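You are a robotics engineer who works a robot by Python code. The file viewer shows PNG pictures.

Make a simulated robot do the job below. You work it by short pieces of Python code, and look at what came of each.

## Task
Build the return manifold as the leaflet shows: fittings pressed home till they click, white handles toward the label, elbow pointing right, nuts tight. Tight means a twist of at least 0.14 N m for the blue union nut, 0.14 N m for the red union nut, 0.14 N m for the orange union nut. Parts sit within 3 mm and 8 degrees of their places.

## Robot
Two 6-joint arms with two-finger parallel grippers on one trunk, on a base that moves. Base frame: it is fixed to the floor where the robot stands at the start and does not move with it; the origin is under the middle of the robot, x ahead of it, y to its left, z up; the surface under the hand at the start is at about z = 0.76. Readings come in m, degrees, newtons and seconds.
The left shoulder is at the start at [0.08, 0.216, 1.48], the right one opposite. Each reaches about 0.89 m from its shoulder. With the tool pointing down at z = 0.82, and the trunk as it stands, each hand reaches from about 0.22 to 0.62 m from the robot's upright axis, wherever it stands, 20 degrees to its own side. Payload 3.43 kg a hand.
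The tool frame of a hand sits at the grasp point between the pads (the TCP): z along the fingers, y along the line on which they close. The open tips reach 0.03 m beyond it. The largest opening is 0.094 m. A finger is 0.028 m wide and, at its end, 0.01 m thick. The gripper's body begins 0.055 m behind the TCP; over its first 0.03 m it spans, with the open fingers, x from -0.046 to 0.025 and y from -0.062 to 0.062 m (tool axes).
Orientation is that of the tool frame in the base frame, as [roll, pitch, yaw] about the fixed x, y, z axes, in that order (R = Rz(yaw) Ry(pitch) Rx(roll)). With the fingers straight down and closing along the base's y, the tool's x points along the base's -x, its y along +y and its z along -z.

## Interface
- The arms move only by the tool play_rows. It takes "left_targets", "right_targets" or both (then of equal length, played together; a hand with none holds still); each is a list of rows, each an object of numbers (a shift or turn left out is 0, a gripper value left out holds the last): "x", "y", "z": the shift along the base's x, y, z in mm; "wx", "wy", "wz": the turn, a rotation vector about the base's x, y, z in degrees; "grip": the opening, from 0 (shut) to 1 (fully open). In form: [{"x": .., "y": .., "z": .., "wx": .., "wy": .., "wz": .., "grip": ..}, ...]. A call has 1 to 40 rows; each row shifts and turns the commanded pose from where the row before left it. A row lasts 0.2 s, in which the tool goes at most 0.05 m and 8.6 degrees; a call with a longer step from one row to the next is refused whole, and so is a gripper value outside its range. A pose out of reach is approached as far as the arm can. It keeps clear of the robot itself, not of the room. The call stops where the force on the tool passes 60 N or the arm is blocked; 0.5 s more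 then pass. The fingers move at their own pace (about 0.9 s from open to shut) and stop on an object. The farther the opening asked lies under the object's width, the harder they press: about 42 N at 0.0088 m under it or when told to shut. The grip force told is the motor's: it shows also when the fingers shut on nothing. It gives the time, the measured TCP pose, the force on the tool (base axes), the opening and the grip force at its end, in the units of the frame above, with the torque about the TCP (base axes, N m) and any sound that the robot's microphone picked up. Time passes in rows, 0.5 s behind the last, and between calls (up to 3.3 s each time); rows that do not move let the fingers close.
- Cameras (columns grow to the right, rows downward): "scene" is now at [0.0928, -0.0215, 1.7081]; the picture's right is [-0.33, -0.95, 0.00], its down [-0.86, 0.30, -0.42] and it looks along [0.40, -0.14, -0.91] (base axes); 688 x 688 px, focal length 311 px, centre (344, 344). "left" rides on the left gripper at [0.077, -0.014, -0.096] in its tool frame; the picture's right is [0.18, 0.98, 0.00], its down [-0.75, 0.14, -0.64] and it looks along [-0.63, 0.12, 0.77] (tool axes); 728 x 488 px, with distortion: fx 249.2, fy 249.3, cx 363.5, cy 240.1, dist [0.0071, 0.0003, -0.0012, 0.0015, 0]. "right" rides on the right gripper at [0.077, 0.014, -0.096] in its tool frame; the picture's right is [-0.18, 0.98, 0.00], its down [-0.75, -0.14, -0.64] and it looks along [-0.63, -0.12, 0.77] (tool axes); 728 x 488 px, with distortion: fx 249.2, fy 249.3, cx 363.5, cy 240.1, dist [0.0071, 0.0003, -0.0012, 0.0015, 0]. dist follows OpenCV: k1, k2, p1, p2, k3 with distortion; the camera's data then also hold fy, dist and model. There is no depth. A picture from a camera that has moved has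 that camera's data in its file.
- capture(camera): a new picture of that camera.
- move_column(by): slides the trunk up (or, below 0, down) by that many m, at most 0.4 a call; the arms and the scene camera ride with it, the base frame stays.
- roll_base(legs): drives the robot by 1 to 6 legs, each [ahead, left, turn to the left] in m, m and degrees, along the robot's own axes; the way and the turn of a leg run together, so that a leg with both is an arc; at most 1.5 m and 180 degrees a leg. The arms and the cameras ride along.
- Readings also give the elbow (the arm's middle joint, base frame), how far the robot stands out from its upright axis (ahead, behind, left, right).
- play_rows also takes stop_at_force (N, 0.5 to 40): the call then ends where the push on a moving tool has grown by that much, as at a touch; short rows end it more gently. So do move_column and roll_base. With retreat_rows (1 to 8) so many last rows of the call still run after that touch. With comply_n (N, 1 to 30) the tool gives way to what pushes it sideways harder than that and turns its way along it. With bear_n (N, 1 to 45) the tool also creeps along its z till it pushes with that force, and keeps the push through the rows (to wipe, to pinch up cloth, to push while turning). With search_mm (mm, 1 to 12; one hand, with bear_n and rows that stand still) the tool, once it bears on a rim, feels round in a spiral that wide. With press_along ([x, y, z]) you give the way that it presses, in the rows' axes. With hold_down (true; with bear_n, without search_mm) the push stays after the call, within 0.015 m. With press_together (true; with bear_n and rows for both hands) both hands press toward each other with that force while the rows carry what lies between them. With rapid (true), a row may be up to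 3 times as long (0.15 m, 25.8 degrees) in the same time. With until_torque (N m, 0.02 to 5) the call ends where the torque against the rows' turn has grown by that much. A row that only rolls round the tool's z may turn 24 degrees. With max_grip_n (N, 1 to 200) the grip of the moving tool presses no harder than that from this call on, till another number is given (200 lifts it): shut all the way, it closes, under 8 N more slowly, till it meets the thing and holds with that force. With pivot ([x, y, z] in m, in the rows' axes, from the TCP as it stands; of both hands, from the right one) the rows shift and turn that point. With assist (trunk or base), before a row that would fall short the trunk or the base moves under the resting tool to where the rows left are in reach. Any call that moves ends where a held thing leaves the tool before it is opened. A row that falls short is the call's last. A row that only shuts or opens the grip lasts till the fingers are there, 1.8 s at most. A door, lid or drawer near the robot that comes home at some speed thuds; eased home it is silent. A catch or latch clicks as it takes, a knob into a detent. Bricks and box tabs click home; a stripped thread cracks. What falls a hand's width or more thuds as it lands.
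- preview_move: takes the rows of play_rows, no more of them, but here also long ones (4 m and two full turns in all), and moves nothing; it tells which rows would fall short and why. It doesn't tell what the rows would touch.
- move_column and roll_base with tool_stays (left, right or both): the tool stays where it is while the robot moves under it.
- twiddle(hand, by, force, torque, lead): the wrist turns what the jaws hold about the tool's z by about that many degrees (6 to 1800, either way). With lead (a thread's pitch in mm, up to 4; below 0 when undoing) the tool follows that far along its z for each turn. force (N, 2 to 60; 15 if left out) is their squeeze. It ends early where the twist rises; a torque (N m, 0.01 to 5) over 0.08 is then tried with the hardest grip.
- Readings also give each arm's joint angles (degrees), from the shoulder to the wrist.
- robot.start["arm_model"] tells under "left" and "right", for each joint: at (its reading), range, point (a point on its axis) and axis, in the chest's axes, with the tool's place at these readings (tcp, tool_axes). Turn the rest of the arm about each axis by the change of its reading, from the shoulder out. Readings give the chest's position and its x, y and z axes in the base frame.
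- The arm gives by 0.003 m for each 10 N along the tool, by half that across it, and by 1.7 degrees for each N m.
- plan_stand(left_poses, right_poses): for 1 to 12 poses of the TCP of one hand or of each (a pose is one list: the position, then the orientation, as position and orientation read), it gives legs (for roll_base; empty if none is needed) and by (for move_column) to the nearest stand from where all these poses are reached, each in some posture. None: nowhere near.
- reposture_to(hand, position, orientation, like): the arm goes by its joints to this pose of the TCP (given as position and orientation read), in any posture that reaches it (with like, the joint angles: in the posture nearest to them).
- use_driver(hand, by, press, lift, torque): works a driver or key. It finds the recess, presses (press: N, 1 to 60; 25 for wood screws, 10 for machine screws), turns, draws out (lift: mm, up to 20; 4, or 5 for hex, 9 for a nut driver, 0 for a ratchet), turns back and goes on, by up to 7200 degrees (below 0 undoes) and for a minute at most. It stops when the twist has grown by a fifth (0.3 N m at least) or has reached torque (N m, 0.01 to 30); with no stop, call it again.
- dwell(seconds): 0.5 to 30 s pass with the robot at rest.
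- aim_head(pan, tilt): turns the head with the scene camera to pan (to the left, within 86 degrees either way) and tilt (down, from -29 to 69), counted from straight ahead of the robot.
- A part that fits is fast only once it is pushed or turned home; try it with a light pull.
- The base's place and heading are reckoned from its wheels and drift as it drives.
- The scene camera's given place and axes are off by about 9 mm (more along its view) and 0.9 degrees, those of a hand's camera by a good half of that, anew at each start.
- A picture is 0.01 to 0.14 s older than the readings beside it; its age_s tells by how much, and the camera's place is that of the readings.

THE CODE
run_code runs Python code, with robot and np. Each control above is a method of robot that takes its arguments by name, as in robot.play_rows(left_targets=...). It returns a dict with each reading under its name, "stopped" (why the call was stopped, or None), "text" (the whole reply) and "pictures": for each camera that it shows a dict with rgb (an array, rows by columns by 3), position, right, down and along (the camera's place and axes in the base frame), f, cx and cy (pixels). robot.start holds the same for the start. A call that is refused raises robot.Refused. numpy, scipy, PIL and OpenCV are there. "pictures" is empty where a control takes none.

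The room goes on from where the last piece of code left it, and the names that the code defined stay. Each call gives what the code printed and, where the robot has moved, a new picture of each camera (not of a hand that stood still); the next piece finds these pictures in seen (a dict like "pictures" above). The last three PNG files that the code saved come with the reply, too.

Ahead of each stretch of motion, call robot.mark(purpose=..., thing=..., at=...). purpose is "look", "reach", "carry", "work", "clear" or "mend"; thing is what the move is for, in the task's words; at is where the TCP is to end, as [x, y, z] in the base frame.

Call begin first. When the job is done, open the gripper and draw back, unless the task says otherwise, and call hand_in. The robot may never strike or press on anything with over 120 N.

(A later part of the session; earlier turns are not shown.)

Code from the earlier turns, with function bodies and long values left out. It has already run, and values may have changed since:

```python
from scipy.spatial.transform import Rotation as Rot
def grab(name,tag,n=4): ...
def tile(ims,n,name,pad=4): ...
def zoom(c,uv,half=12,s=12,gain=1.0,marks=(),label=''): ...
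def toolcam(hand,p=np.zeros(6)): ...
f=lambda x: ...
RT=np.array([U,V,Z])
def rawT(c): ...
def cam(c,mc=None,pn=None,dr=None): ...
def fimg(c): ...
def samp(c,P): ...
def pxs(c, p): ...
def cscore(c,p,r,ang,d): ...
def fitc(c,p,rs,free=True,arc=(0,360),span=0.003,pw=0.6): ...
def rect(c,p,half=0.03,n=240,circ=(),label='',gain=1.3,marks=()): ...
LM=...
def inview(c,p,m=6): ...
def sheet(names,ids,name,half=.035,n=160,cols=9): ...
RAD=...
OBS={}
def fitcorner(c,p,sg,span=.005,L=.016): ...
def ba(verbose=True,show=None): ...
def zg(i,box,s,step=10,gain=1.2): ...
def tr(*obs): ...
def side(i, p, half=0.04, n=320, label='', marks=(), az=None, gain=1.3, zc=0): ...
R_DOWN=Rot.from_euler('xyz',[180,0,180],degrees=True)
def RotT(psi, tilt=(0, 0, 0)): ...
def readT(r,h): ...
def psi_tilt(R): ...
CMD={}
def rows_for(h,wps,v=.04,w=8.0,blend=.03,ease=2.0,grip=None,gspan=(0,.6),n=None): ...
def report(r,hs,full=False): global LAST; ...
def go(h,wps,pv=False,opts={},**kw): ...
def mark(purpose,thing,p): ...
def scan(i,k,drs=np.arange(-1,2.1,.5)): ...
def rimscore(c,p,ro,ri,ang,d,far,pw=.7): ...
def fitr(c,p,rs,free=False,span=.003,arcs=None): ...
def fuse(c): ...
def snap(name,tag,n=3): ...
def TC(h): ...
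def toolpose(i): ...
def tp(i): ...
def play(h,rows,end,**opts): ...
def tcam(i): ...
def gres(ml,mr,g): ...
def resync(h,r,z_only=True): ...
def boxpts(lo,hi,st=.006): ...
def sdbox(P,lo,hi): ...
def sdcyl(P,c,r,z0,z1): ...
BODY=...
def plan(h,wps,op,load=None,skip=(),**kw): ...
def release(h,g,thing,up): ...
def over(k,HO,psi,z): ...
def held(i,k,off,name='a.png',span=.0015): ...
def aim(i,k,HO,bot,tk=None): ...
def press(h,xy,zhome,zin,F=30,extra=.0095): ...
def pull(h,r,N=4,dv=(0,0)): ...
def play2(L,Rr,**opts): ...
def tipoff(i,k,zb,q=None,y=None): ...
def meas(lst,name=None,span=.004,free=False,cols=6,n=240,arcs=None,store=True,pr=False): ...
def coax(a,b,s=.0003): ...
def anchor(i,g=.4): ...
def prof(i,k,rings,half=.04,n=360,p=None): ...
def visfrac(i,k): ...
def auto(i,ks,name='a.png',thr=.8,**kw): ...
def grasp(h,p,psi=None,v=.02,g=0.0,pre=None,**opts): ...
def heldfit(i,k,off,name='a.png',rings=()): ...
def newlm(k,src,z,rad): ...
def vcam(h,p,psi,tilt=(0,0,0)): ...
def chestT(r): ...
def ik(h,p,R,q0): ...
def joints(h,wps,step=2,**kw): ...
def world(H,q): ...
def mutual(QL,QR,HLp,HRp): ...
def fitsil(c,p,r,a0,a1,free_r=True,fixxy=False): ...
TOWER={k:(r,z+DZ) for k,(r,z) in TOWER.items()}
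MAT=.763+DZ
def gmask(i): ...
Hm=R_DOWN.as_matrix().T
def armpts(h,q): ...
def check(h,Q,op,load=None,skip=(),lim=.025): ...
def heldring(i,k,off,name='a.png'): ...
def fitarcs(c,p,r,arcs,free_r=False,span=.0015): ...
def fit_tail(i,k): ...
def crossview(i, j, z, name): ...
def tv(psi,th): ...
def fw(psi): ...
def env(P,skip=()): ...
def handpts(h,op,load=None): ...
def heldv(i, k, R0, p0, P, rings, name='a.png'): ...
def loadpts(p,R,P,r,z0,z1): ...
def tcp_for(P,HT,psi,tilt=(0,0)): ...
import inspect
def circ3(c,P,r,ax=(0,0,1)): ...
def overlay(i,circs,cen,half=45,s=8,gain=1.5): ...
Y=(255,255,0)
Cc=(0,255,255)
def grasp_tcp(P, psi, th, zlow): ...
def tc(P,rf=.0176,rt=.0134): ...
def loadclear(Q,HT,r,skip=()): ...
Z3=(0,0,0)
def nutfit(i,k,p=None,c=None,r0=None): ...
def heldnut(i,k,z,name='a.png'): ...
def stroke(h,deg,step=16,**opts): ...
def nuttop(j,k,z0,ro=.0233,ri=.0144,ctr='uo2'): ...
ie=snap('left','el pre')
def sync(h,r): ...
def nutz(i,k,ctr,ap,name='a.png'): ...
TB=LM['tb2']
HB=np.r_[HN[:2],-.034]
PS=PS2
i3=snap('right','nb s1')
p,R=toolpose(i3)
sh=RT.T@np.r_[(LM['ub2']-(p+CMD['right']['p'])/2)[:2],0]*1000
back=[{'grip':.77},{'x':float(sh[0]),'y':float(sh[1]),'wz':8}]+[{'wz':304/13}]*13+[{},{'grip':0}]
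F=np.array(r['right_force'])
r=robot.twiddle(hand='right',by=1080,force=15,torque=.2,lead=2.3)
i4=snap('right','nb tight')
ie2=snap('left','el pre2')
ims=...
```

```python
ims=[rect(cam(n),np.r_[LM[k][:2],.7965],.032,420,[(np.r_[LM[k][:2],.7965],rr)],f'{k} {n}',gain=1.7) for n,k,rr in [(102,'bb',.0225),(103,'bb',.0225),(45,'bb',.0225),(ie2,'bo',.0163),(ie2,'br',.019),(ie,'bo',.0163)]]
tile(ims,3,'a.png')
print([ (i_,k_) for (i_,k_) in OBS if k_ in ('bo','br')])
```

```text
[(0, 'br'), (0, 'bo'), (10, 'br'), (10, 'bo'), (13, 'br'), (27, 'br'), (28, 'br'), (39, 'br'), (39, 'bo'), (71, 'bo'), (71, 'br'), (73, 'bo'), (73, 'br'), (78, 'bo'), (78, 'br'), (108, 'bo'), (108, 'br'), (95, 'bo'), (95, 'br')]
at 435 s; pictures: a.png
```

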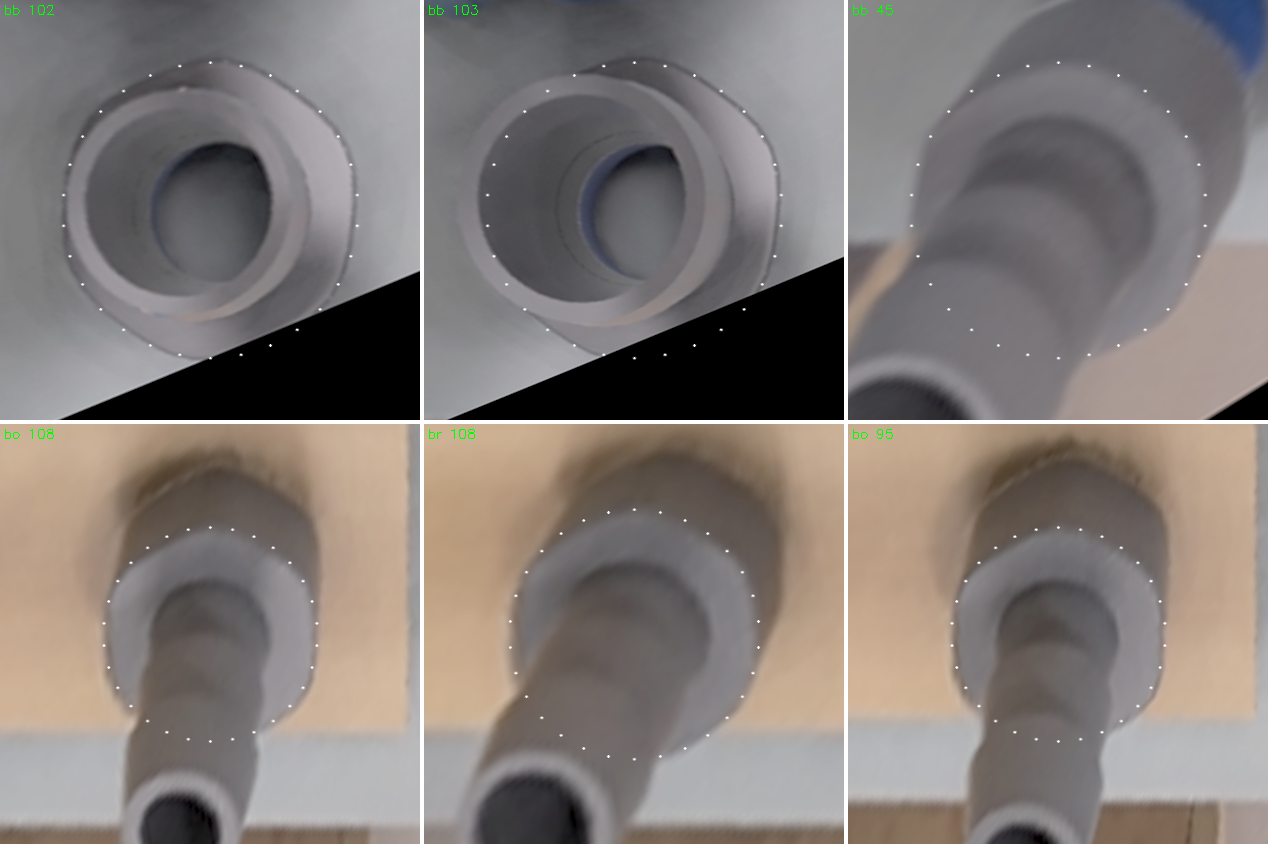

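```python
RAD['el']=np.array([.0082])
for n in (94,ie,ie2):
    q,rs,s_=fitc(cam(n),LM['el'],[.0082],True,span=.0015); print(n,(q*1000).round(2),np.array(rs)*1000)
meas([(94,'el'),(ie,'el'),(ie2,'el')],'b.png',n=240,pr=True,span=.0015); ba(verbose=False); print(LM['el']*1000)
E=LM['el']
mk=[E+[s*.011,-t,-.0115] for s in (-1,1) for t in (0,.01,.02)]+[E+[0,-.044,-.0115]]
tile([rect(cam(n),E+[0,-.012,-.0115],.04,480,[(E-[0,0,.0115],.011)],str(n),gain=1.5,marks=mk) for n in (94,ie,ie2)],3,'a.png')
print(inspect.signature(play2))
TOWER['pb']=(.0305,.971)
p0=CMD['right']['p'].copy(); ps0=CMD['right']['psi']; PSb=-2.5; Gb=np.r_[LM['bb'][:2]+Rot.from_euler('z',PSb,degrees=True).apply([.00185,0,0])[:2],.8155]
wpsR=[(p0+[0,0,.055],ps0,Z3),(np.r_[.505,-.30,1.008],ps0+22,Z3),(np.r_[.41,-.385,.93],PSb-8,Z3),(Gb+[0.002,0,.075],PSb,Z3),(Gb+[0,0,.048],PSb,Z3)]
rows,end=plan('right',wpsR+[(Gb,PSb,Z3)],.073,skip=('bb',),blend=.025)
```

```text
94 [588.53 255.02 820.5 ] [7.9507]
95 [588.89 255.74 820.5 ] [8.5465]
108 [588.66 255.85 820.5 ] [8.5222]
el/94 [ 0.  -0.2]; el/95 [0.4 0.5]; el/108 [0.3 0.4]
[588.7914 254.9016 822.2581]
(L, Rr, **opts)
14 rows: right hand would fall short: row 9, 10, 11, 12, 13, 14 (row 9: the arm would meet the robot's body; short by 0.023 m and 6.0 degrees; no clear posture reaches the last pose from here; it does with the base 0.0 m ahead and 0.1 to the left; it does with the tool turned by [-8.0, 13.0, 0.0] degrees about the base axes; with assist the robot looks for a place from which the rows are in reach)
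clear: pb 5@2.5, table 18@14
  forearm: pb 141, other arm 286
at 435 s; pictures: scene, b.png, a.png
```

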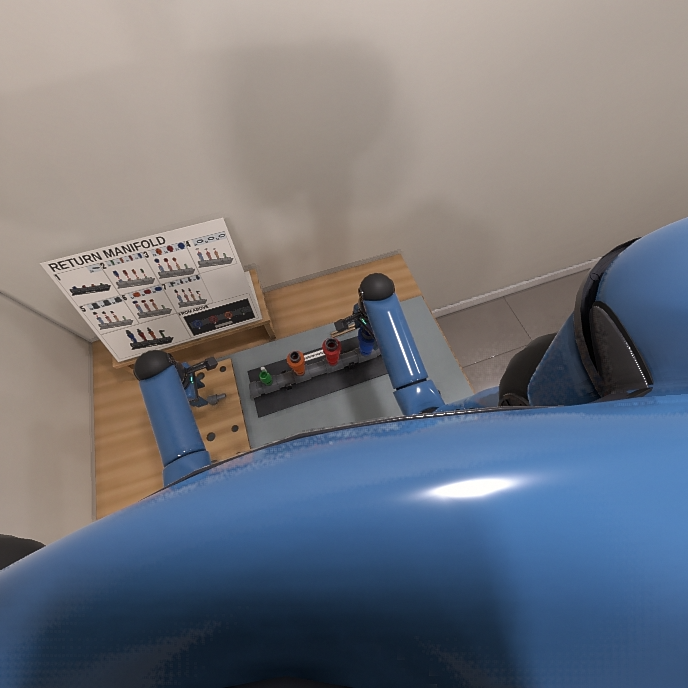

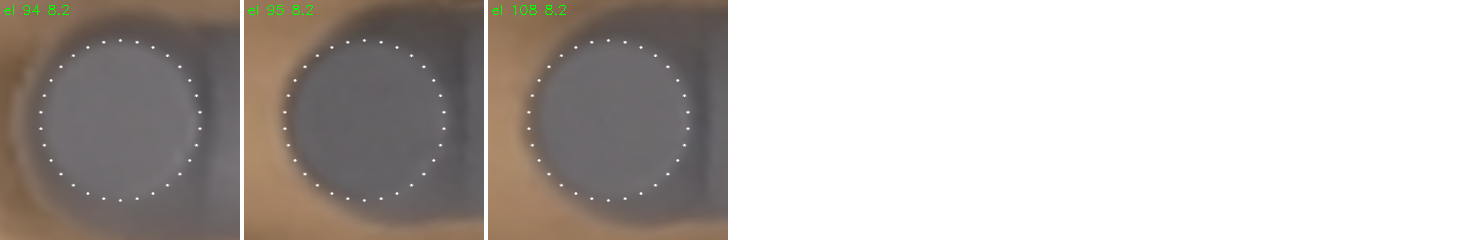

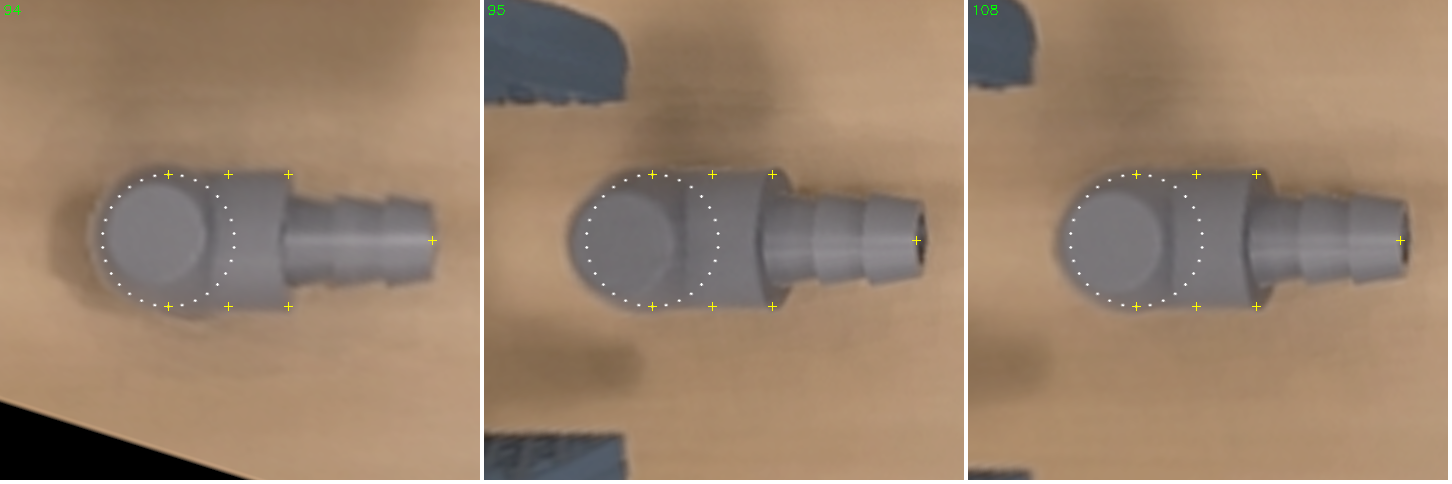

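```python
def grasp_tcp2(P,psi,th,zlow,zmid):
    t=np.radians(th); f=np.array([np.cos(np.radians(psi)),np.sin(np.radians(psi))])
    z=zlow+.030*np.cos(t)+.014*abs(np.sin(t))
    return np.r_[np.array(P[:2])+f*(.00185-(z-zmid)*np.tan(t)),z]
for ps_,th in [(-62.5,-6),(-62.5,-10),(-62.5,-14),(-62.5,-18),(-2.5,-12),(-2.5,-18)]:
    tl_=tv(ps_,th); Gb=grasp_tcp2(LM['bb'],ps_,th,.7835,.791); print(ps_,th,Gb*1000)
    wpsR=[(p0+[0,0,.055],ps0,Z3),(np.r_[.515,-.32,1.008],(ps0+ps_)/2,Z3),(np.r_[.44,-.41,.93],ps_,tl_),(Gb+[0.004,-.002,.075],ps_,tl_),(Gb+[0,0,.048],ps_,tl_)]
    rows,end,Q=rows_for('right',wpsR+[(Gb,ps_,tl_)],blend=.025); print(len(rows),robot.preview_move(right_targets=rows)['text'][:200])
```

```text
-62.5 -6 [ 381.3641 -395.5367  814.7991]
13 right hand would fall short: row 10, 11 (row 10: the arm would meet the robot's body; short by 0.03 m and 0.0 degrees; no clear posture reaches the last pose from here; it does with the base 0.071 m a
-62.5 -10 [ 382.2018 -397.146   815.4753]
13 right hand would fall short: row 10, 11 (row 10: the arm would meet the robot's body; short by 0.008 m and 0.0 degrees; another posture of the arm reaches the last pose; with assist the robot looks fo
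-62.5 -14 [ 383.0868 -398.8459  815.9958]
13 every row is in reach
-62.5 -18 [ 384.0136 -400.6263  816.3579]
13 every row is in reach
-2.5 -12 [ 386.4599 -391.9872  815.7552]
16 every row is in reach
-2.5 -18 [ 389.4345 -392.1171  816.3579]
16 every row is in reach
at 435 s; pictures: scene
```

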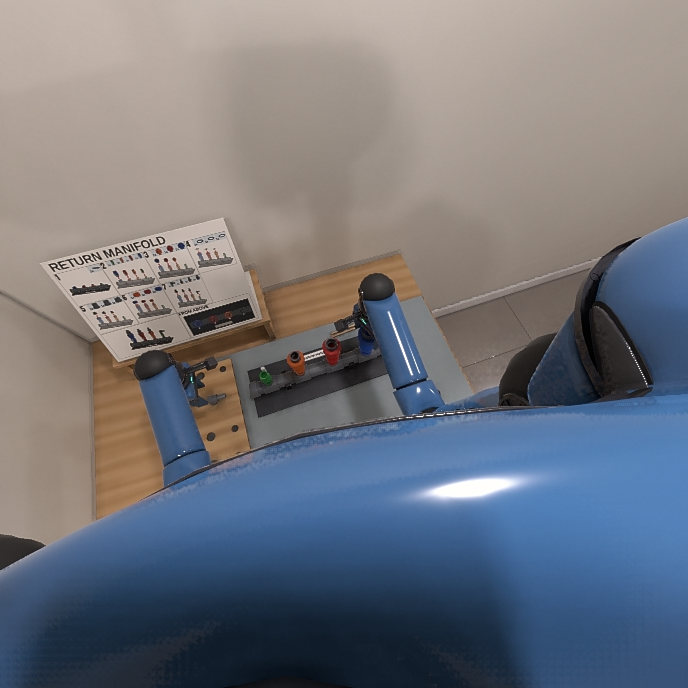

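```python
PSb=-62.5; THb=-15; TLb=tv(PSb,THb); Gb=grasp_tcp2(LM['bb'],PSb,THb,.7835,.791)
wpsR=[(p0+[0,0,.055],ps0,Z3),(np.r_[.515,-.32,1.008],(ps0+PSb)/2,tv(PSb,-4)),(np.r_[.44,-.41,.93],PSb,TLb),(Gb+[0.004,-.004,.075],PSb,TLb),(Gb+[0,0,.048],PSb,TLb)]
RR=plan('right',wpsR,.073,skip=('bb',),blend=.025,grip=.64,gspan=(.3,.8))
HTb=(RotT(PSb,TLb).as_matrix()@Hm).T@(np.r_[LM['bb'][:2],MAT]-Gb); print(HTb*1000)
PSp=-120; TLp=tv(PSp,THb); hovb=tcp_for(LM['tb2']+[0,0,.006],HTb,PSp,TLp[:2]); print(hovb*1000)
wpsC=[(Gb,PSb,TLb),(Gb+[0.004,-.004,.05],PSb,TLb),(np.r_[.46,-.39,.95],PSb-20,tv(PSb-20,THb)),(np.r_[.53,-.31,1.03],PSp+15,tv(PSp+15,THb)),(hovb+[-.002,-.003,.012],PSp,TLp),(hovb,PSp,TLp),(hovb-[0,0,.03],PSp,TLp)]
rows,end,Q=rows_for('right',wpsR+wpsC,blend=.02); print(len(rows),robot.preview_move(right_targets=rows[:40])['text'])
anchor(ie2,.5); E=LM['el']; Ge=np.r_[E[0],E[1]+.0005,.8195]
LL=plan('left',[(Ge,90,Z3)],.042,skip=('el',),v=.025,ease=1.5)
import dis; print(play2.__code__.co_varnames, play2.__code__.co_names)
```

```text
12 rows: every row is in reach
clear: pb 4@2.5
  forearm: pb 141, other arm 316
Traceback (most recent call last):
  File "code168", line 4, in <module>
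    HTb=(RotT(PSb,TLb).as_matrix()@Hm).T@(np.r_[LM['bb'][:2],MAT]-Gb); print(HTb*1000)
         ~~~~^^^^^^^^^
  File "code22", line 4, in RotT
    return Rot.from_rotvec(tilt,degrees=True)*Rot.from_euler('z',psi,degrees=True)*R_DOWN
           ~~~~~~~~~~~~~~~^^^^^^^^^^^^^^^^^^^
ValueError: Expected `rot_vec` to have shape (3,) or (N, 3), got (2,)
at 435 s; pictures: scene
```

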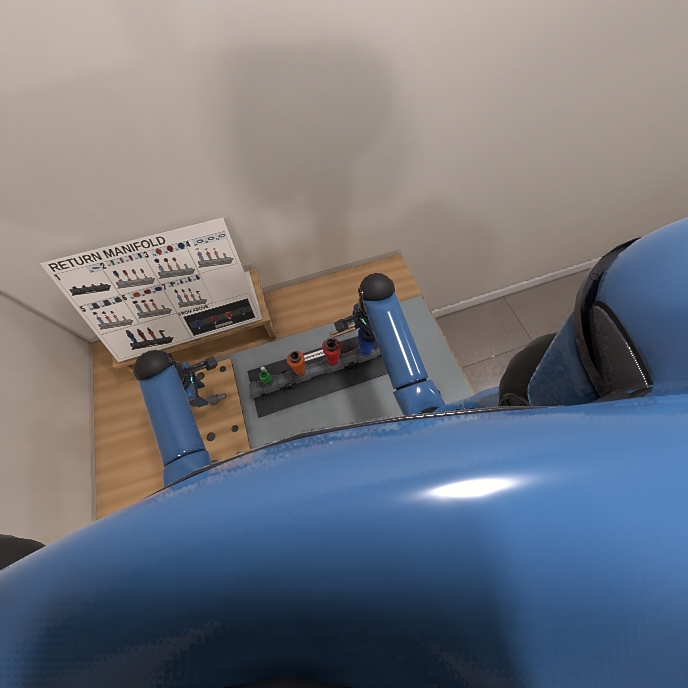

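```python
def RH(psi,tl): return RotT(psi,[tl[0],tl[1],0]).as_matrix()@Hm
HTb=RH(PSb,TLb).T@(np.r_[LM['bb'][:2],MAT]-Gb); print(HTb*1000)
PSp=-120; TLp=tv(PSp,THb); hovb=tcp_for(LM['tb2']+[0,0,.006],HTb,PSp,TLp[:2]); print(hovb*1000)
wpsC=[(Gb,PSb,TLb),(Gb+[0.004,-.004,.05],PSb,TLb),(np.r_[.46,-.39,.95],PSb-20,tv(PSb-20,THb)),(np.r_[.53,-.31,1.03],PSp+15,tv(PSp+15,THb)),(hovb+[-.002,-.003,.012],PSp,TLp),(hovb,PSp,TLp),(hovb-[0,0,.03],PSp,TLp)]
rows,end,Q=rows_for('right',wpsR+wpsC,blend=.02); print(len(rows),robot.preview_move(right_targets=rows[:40])['text'])
anchor(ie2,.5); E=LM['el']; Ge=np.r_[E[0],E[1]+.0005,.8195]
LL=plan('left',[(Ge,90,Z3)],.042,skip=('el',),v=.025,ease=1.5)
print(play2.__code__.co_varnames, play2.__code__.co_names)
```

```text
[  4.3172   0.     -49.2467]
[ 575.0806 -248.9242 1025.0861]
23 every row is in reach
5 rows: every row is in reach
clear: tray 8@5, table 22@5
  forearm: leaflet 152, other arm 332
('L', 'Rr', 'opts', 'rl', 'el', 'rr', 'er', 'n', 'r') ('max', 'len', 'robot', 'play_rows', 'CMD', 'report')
at 435 s; pictures: scene
```

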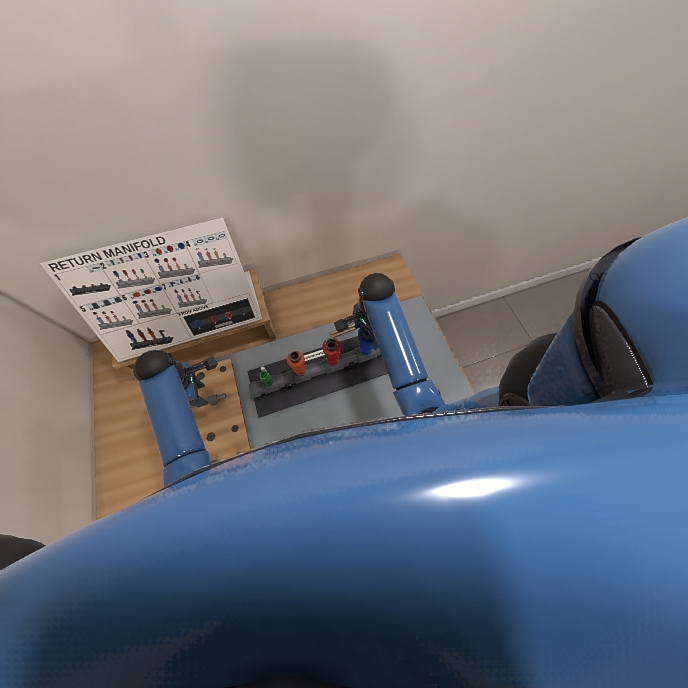

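```python
rl,el_=LL; rl=rl+[{},{},{'grip':0}]; el_['g']=0
mark('reach','elbow and blue hose barb',Ge)
r=play2((rl,el_),RR,max_grip_n=200)
ig=snap('left','el gripped'); i=snap('right','bb pre')
auto(ig,['bo','br'],None); auto(i,['bb'],'b.png'); ba(verbose=False)
p,R=toolpose(ig); Rh=R@R_DOWN.as_matrix().T; off=Rh.T@(LM['el']-p); print(p*1000,off*1000)
c=tcam(ig); q,rs,s_=fitc(c,off,[.0083],True,span=.0015); print(q*1000,rs)
mk=[off+[-t,s*.0116,-.0117] for s in (-1,1) for t in (0,.01,.02)]+[off+[-.0445,0,-.0117]]
tile([rect(c,q,.02,420,[(q,rs[0])],'top',gain=1.5),rect(c,off+[-.015,0,-.0117],.04,420,[],'arm',gain=1.5,marks=mk)],2,'a.png')
print(LM['bb']*1000,toolpose(i)[0]*1000,CMD['right']['p']*1000)
```

```text
left t=437.3 pos [587.7 254.5 819.5] err [-1.1 -0.9  0. ] psi 89.9 tilt [-0.2  0.3] F [ 0.8 -0.6  1.1] M [ 0.026 -0.036  0.01 ] open 23.1 gf 42.1 q [9.5, 4.6, 0.0, 69.3, 0.2, -74.1, 80.4]
right t=437.3 pos [ 380.1 -399.7  863.7] err [-3.2 -0.4 -0.4] psi -62.7 tilt [13.33  6.88] F [ 0.   0.4 -0.2] M [-0.003  0.02   0.   ] open 60.4 gf 0.1 q [50.7, -11.6, 0.0, 93.3, 3.1, -96.3, 11.7]
  chest z 1.5064 stopped: None ["left joints allow a turn about the tool's z of: [250.0, -90.0]", "right joints allow a turn about the tool's z of: [160.0, -180.0]"]
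br/109 [-1.2  0.7]
bb/110 [-0.2  0.2]
[588.277  254.1303 819.5862] [ 0.7436 -0.4823  2.7652]
[0.8001 0.0735 2.7652] [0.0083]
[ 379.3366 -391.6604  824.2816] [ 380.1317 -400.6203  864.088 ] [ 383.3147 -399.2838  864.1012]
at 437 s; pictures: scene, right, left, b.png, a.png
```

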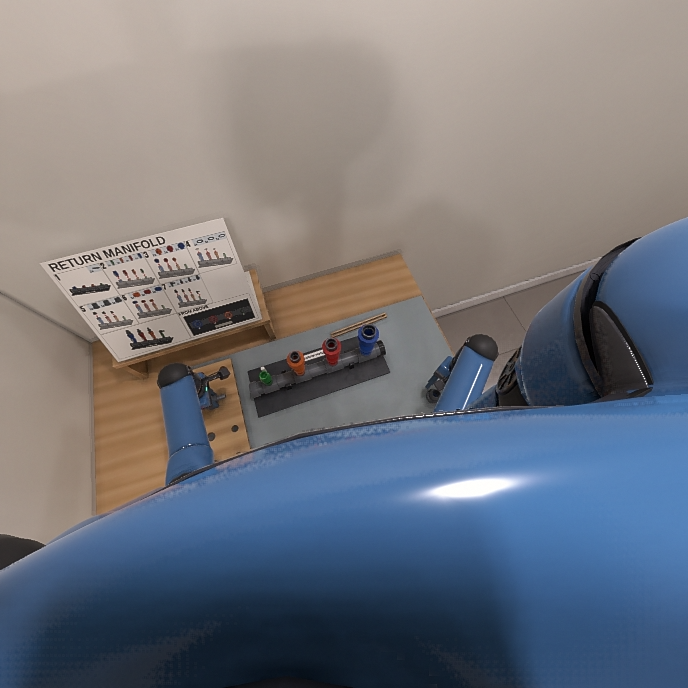

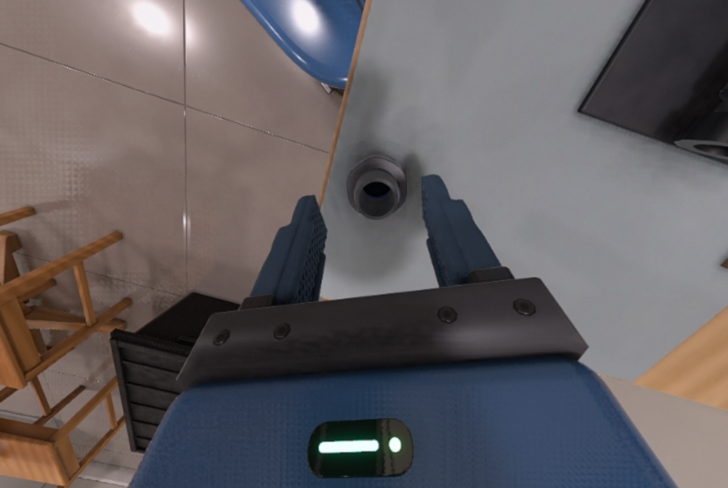

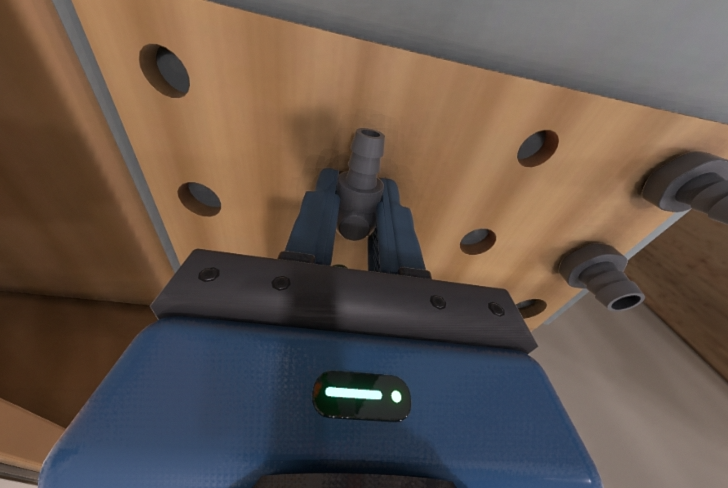

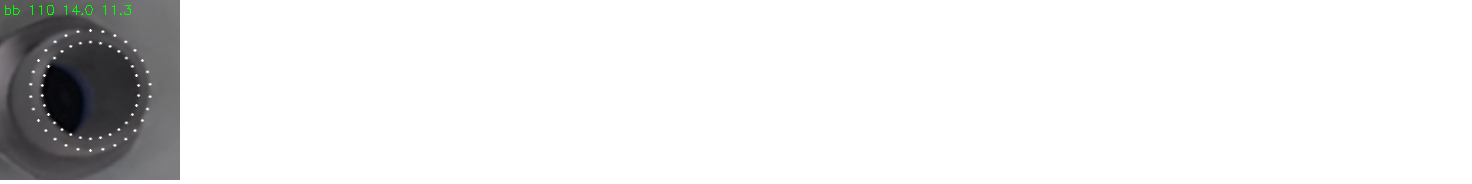

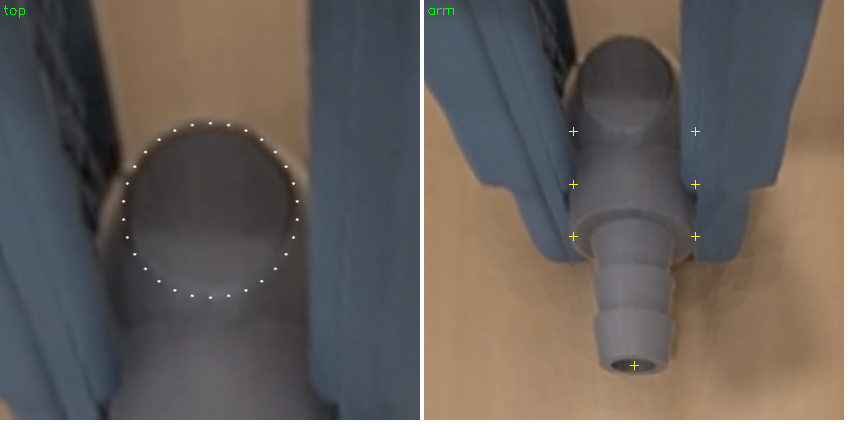

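```python
HE=np.array([.0008,.0003,MAT-p[2]]); print(HE*1000); BODY.pop('el',None)
WG=LM['wg']; hov=tcp_for(WG+[0,0,.007],HE,-90,(0,0)); pl=CMD['left']['p'].copy(); print(WG*1000,hov*1000)
wps=[(pl+[0,0,.032],90,Z3),(np.r_[.586,.235,.92],45,Z3),(np.r_[.582,.15,.968],-40,Z3),(hov+[0,.003,.014],-90,Z3),(hov,-90,Z3)]
LL=plan('left',wps,.023,blend=.02); _,_,Q=rows_for('left',wps,blend=.02); m=loadclear(Q,HE,.012)
anchor(i,.6); Gb=grasp_tcp2(LM['bb'],PSb,THb,.7835,.791)
RR=plan('right',[(Gb,PSb,TLb)],.06,skip=('bb',),v=.018,ease=1.5)
print(len(LL[0]),len(RR[0]))
```

```text
[  0.8      0.3    -52.1711]
[579.3557  73.7537 894.8009] [579.0557  74.5537 953.9719]
26 rows: every row is in reach
clear: tray 8@0, table 22@0
  forearm: leaflet 152, other arm 288
load: pg 7@26.0
5 rows: every row is in reach
clear: table 17@5
  forearm: bb 144, other arm 323
26 5
at 437 s; pictures: scene
```

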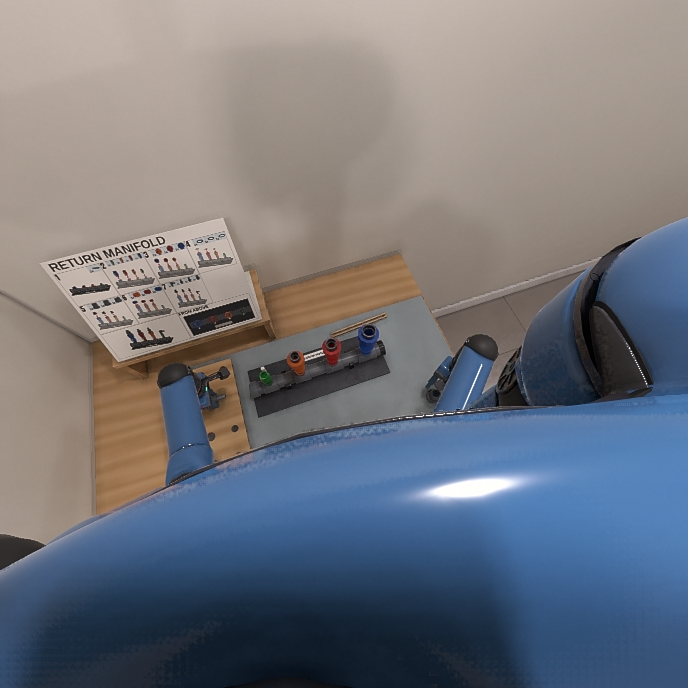

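```python
rr,er=RR; n=len(LL[0]); rr=[{}]*(n-len(rr)-1)+rr+[{},{'grip':0}]; er['g']=0
mark('carry','elbow',hov-[0,0,.023])
r=play2(LL,(rr,er))
i=snap('left','el hover'); igb=snap('right','bb gripped')
meas([(i,k) for k in ['cFL','cNL','lFL','lNL']],'c.png',n=180,pr=True,span=.004); auto(i,['to2'],'b.png'); 
p,R=toolpose(i); Rh=R@R_DOWN.as_matrix().T; B=p+Rh@HE; print('bottom',B*1000,(WG-B)*1000)
circs=[(B,.0079,Y),(B+[0,0,.016],.0116,Y),(B+[0,0,.055],.0083,Y),(WG,.0121,Cc),(WG,.0095,Cc)]
tile([overlay(i,circs,B+[0,0,.02],half=65,s=7,gain=1.8)],1,'a.png')
```

```text
left t=444.1 pos [578.1  74.3 954. ] err [-1.  -0.2  0. ] psi -89.9 tilt [ 0.1 -0.3] F [ 0.5  0.2 -0.5] M [ 0.003 -0.02  -0.02 ] open 23.1 gf 42.0 q [-19.2, 1.4, 0.0, 97.8, -0.2, -98.9, -70.6]
right t=444.1 pos [ 384.4 -398.7  816.1] err [ 1.1  0.6 -0. ] psi -62.7 tilt [13.28  6.97] F [ 0.5 -0.3  1.1] M [0.005 0.031 0.02 ] open 44.6 gf 41.9 q [49.8, -8.8, 0.0, 81.9, 3.2, -87.6, 12.1]
  chest z 1.5064 stopped: None ["left joints allow a turn about the tool's z of: [100.0, -240.0]", "right joints allow a turn about the tool's z of: [160.0, -180.0]"]
cFL/111 [-0.9  0.4]; cNL/111 [0.2 0.5]; lFL/111 [-2.6 -4.1]; lNL/111 [-5.5 -4.2]

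bottom [578.1273  73.7247 901.9577] [ 1.2285  0.029  -7.1568]
at 444 s; pictures: scene, right, left, c.png, a.png
```

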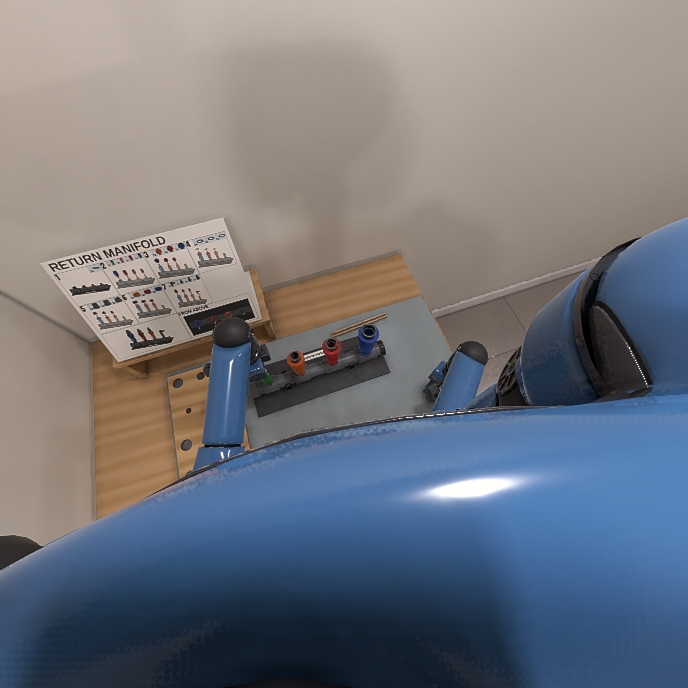

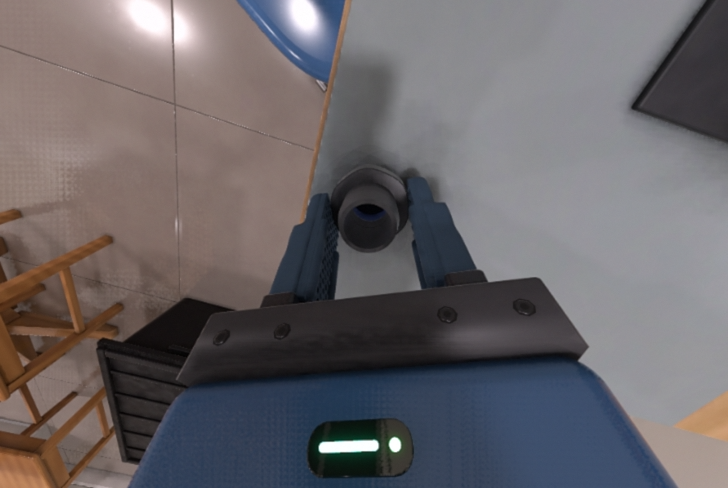

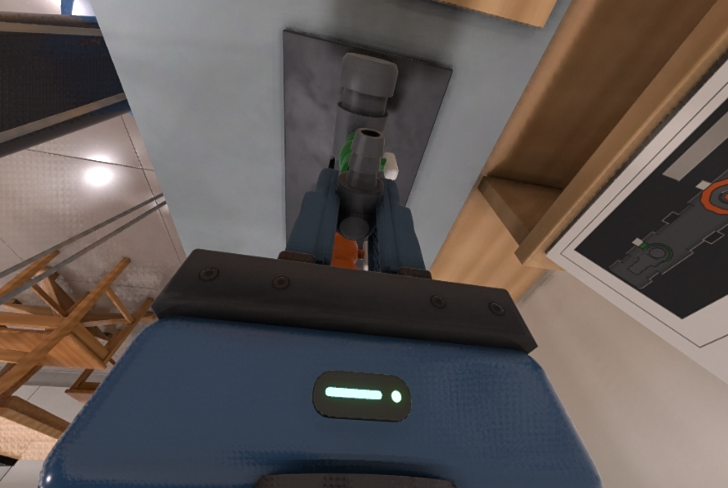

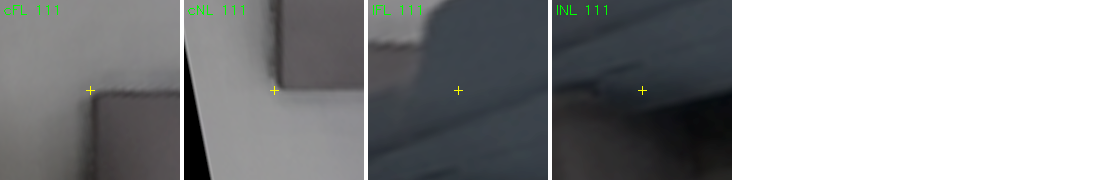

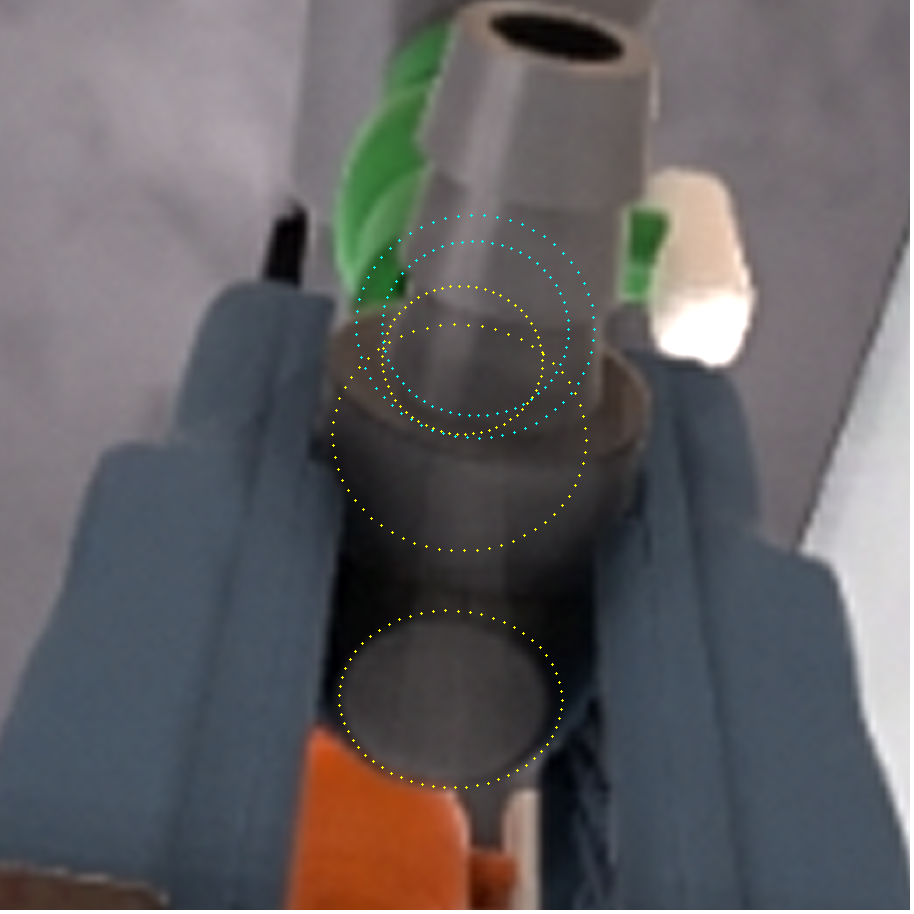

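```python
for key in [(i,'lFL'),(i,'lNL')]: OBS.pop(key,None)
ba(verbose=False); p,R=toolpose(i); Rh=R@R_DOWN.as_matrix().T; HE[1]=.0002; B=p+Rh@HE; d=LM['wg']-B; print(p*1000,d*1000)
anchor(i,.4); tgt=p+d; zhome=tgt[2]-.0165
mark('work','elbow',np.r_[tgt[:2],zhome])
r=press('left',tgt[:2],zhome,p[2]-.004,extra=.0105); print('heard',r.get('heard'),'zhome',zhome)
```

```text
[577.7856  74.2732 954.666 ] [ 1.0309  0.2523 -7.7091]
left t=445.9 pos [580.   73.9 931.2] err [ 1.2 -0.6 11.2] psi -90.0 tilt [ 0.4 -0.6] F [-1.8  2.6 25.6] M [ 0.188  0.222 -0.01 ] open 23.1 gf 42.4 q [-19.3, 1.9, 0.0, 92.8, -0.4, -94.4, -70.6]
  chest z 1.5062 stopped: None ["left joints allow a turn about the tool's z of: [100.0, -240.0]", 'heard: snap']
heard snap zhome 0.9304568913556097
at 446 s; pictures: scene, left
```

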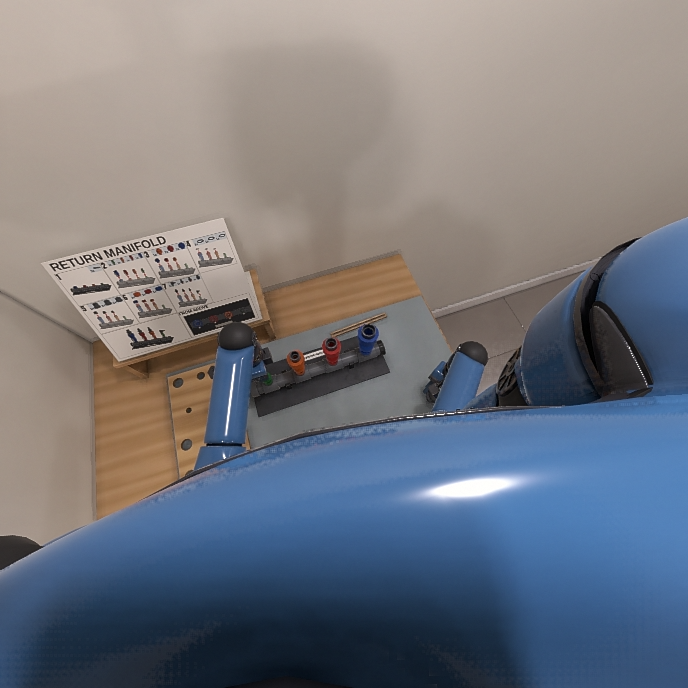

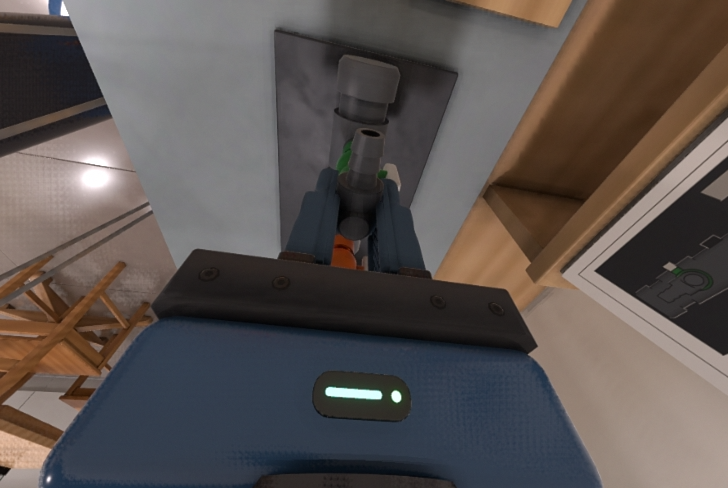

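```python
r2=pull('left',r,4)
TOWER['pg']=(.013,.9335)
# blue barb in the right hand
meas([(igb,'cNR')],'c.png',n=180,pr=True,span=.004); OBS.pop((igb,'cNR'),None)
pb_,Rb_=toolpose(igb); Rhb=Rb_@R_DOWN.as_matrix().T
q,rs,s_=fitc(cam(igb),LM['bb'],RAD['bb'],False,span=.002); print('top seen',q*1000,'map',LM['bb']*1000)
P=np.r_[q[:2],MAT]; HTb=Rhb.T@(P-pb_); print(HTb*1000)
def bc(P,rs,rc,rt,rb): return [(P,rs,Y),(P+[0,0,.016],rc,Y),(P+[0,0,.029],rc,Y),(P+[0,0,.029],rb,Y),(P+[0,0,.057],rt,Y)]
tile([overlay(igb,bc(P,.0155,.0225,.014,.0148),P+[0,0,.04],half=60,s=7,gain=2)],1,'a.png')
pl=CMD['left']['p'].copy()
for ps_,th in [(-60,0),(0,0)]:
    Go=grasp_tcp2(LM['bo'],ps_,th,.785,.791)
    wps=[(pl+[0,0,.045],-90,Z3),(np.r_[.50,.16,.96],(ps_-90)/2,Z3),(Go+[0.004,-.002,.08],ps_,Z3),(Go+[0,0,.048],ps_,Z3),(Go,ps_,Z3)]
    rows,end=plan('left',wps,.047,skip=('bo',),blend=.02)
```

```text
left t=447.0 pos [580.   74.  931.3] err [ 1.1 -0.5 -1.1] psi -90.0 tilt [ 0.3 -0.5] F [ 2.  -1.6 -4.4] M [ 0.069 -0.05   0.   ] open 23.1 gf 41.8 q [-19.3, 1.4, 0.0, 93.7, -0.4, -94.7, -70.6]
  chest z 1.5074 stopped: None ["left joints allow a turn about the tool's z of: [100.0, -240.0]"]
cNR/112 [-3.1 -0.8]
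top seen [ 379.4079 -391.4445  824.2615] map [ 379.3382 -391.6545  824.2615]
[  3.6864  -0.2253 -49.8698]
11 rows: every row is in reach
clear: tray 4@11, pg 7@2.5, table 18@11
  forearm: po 144, other arm 297
16 rows: every row is in reach
clear: tray 4@16, pg 9@1.5, br 15@15, table 18@16
  forearm: po 144, other arm 297
at 447 s; pictures: scene, c.png, a.png
```

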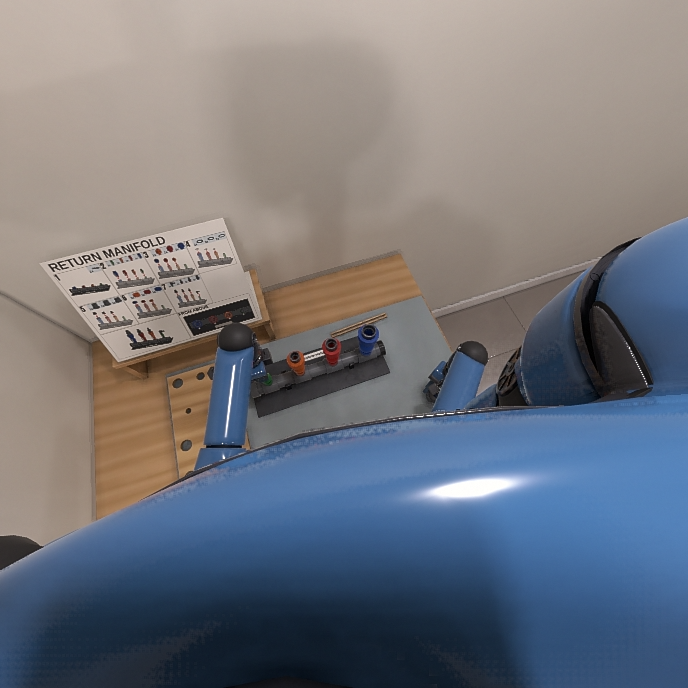

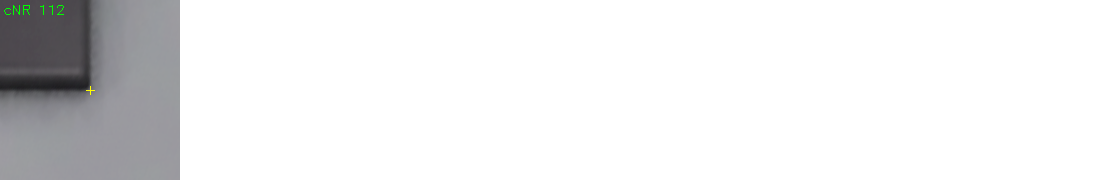

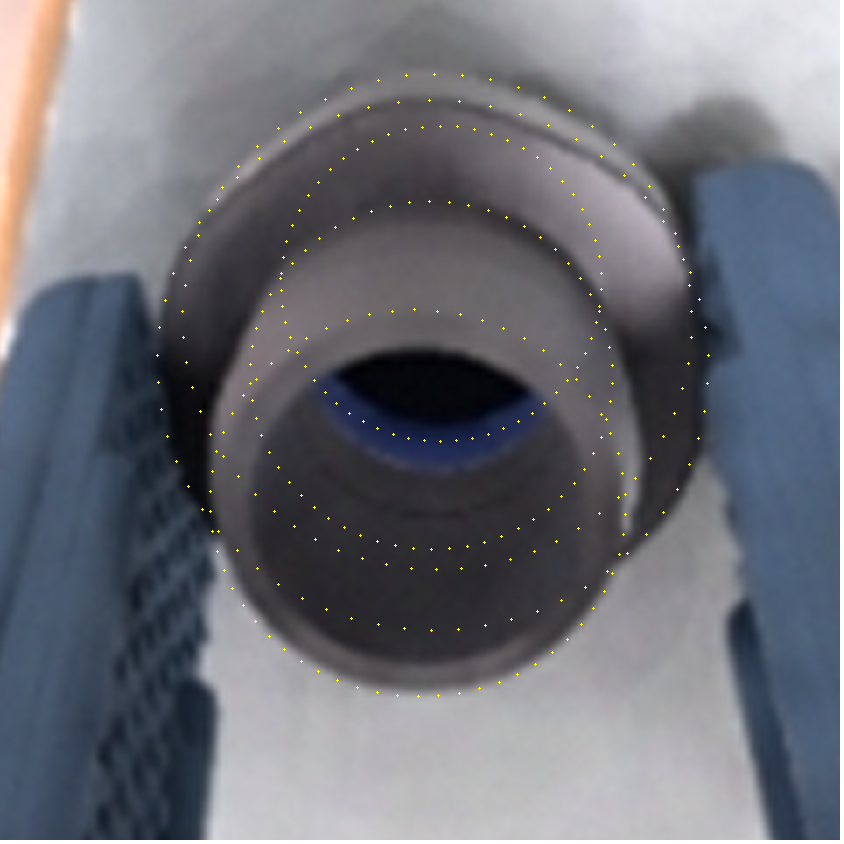

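```python
BODY.pop('bb',None)
PSo=-60; Go=grasp_tcp2(LM['bo'],PSo,0,.785,.791)
wps=[(pl+[0,0,.047],-90,Z3),(np.r_[.50,.15,.965],-75,Z3),(Go+[0.004,-.002,.08],PSo,Z3),(Go+[0,0,.048],PSo,Z3)]
LL=plan('left',wps,.048,skip=('bo',),blend=.02)
pr_=CMD['right']['p'].copy(); hovb=tcp_for(LM['tb2']+[0,0,.006],HTb,PSp,TLp[:2])
wpsC=[(pr_+[0.004,-.004,.05],PSb,TLb),(np.r_[.46,-.39,.95],PSb-20,tv(PSb-20,THb)),(np.r_[.525,-.315,1.035],PSp+15,tv(PSp+15,THb)),(hovb+[-.002,-.003,.012],PSp,TLp),(hovb,PSp,TLp)]
RR=plan('right',wpsC,.045,blend=.02); _,_,Q=rows_for('right',wpsC,blend=.02); m=loadclear(Q,HTb,.016)
ok=all('every row' in robot.preview_move(**{h+'_targets':x[0]})['text'] for h,x in (('left',LL),('right',RR)))
if ok and m>.004:
    release('left',.51,'elbow',pl+[0,0,.047]); LL[1]['g']=.51
    mark('carry','blue hose barb',hovb-[0,0,.022]); r=play2(LL,RR)
    il=snap('left','bo pre'); i=snap('right','bb hover')
    meas([(i,k) for k in ['cFR','lFR','lNR']],'c.png',n=180,pr=True,span=.004); auto(i,['tr2','to2'],'b.png'); auto(il,['bo','br'],None)
    p,R=toolpose(i); Rh=R@R_DOWN.as_matrix().T; B=p+Rh@HTb; print('bottom',B*1000,(TB-B)*1000)
    circs=bc(B,.0155,.0225,.014,.0148)+[(TB,.0199,Cc),(LM['ub2']+[0,0,.006],.0293,Cc)]
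    tile([overlay(i,circs,B+[0,0,.015],half=65,s=7,gain=1.8)],1,'a.png')
```

```text
10 rows: every row is in reach
clear: pg 9@2.5
  forearm: po 144, other arm 297
12 rows: every row is in reach
clear: table 17@0, pb 22@12
  forearm: pb 190, other arm 207
load: pb 5@12.0
left t=448.6 pos [577.4  74.4 931.6] err [-1.5 -0.1 -0.8] psi -90.0 tilt [ 0.4 -0.6] F [ 0.1  0.4 -0.7] M [0.018 0.013 0.04 ] open 48.0 gf 0.1 q [-19.4, 1.4, 0.0, 93.7, -0.4, -94.7, -70.5]
  chest z 1.5066 stopped: None ["left joints allow a turn about the tool's z of: [100.0, -240.0]"]
left t=451.5 pos [398.1 210.9 863.6] err [-1.9  2.1  0.6] psi -60.0 tilt [ 0.05 -0.09] F [ 0.1 -0.1 -0.5] M [ 0.013 -0.018  0.03 ] open 48.0 gf 0.0 q [4.9, -28.0, 0.0, 106.4, -0.1, -78.3, -64.7]
right t=451.5 pos [ 576.5 -248.2 1026. ] err [1.6 1.5 0.5] psi -120.0 tilt [12.77 -7.49] F [ 0.6 -0.4 -0.1] M [-0.005 -0.031 -0.01 ] open 44.6 gf 42.0 q [10.2, -3.7, 0.0, 115.3, 14.5, -105.9, 114.3]
  chest z 1.5066 stopped: None ["left joints allow a turn about the tool's z of: [100.0, -230.0]", "right joints allow a turn about the tool's z of: [50.0, -280.0]"]
cFR/114 [0.1 0.7]; lFR/114 [ 0.3 -0. ]; lNR/114 [-0.1  0.1]
tr2/114 [ 1.4 -0.1]
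bo/113 [-0.3  0.9]; br/113 [-0.1  0.6]
bottom [ 580.4483 -240.7731  977.1504] [-1.0798 -0.7242 -6.7504]
at 452 s; pictures: scene, right, left, c.png, b.png, a.png
```

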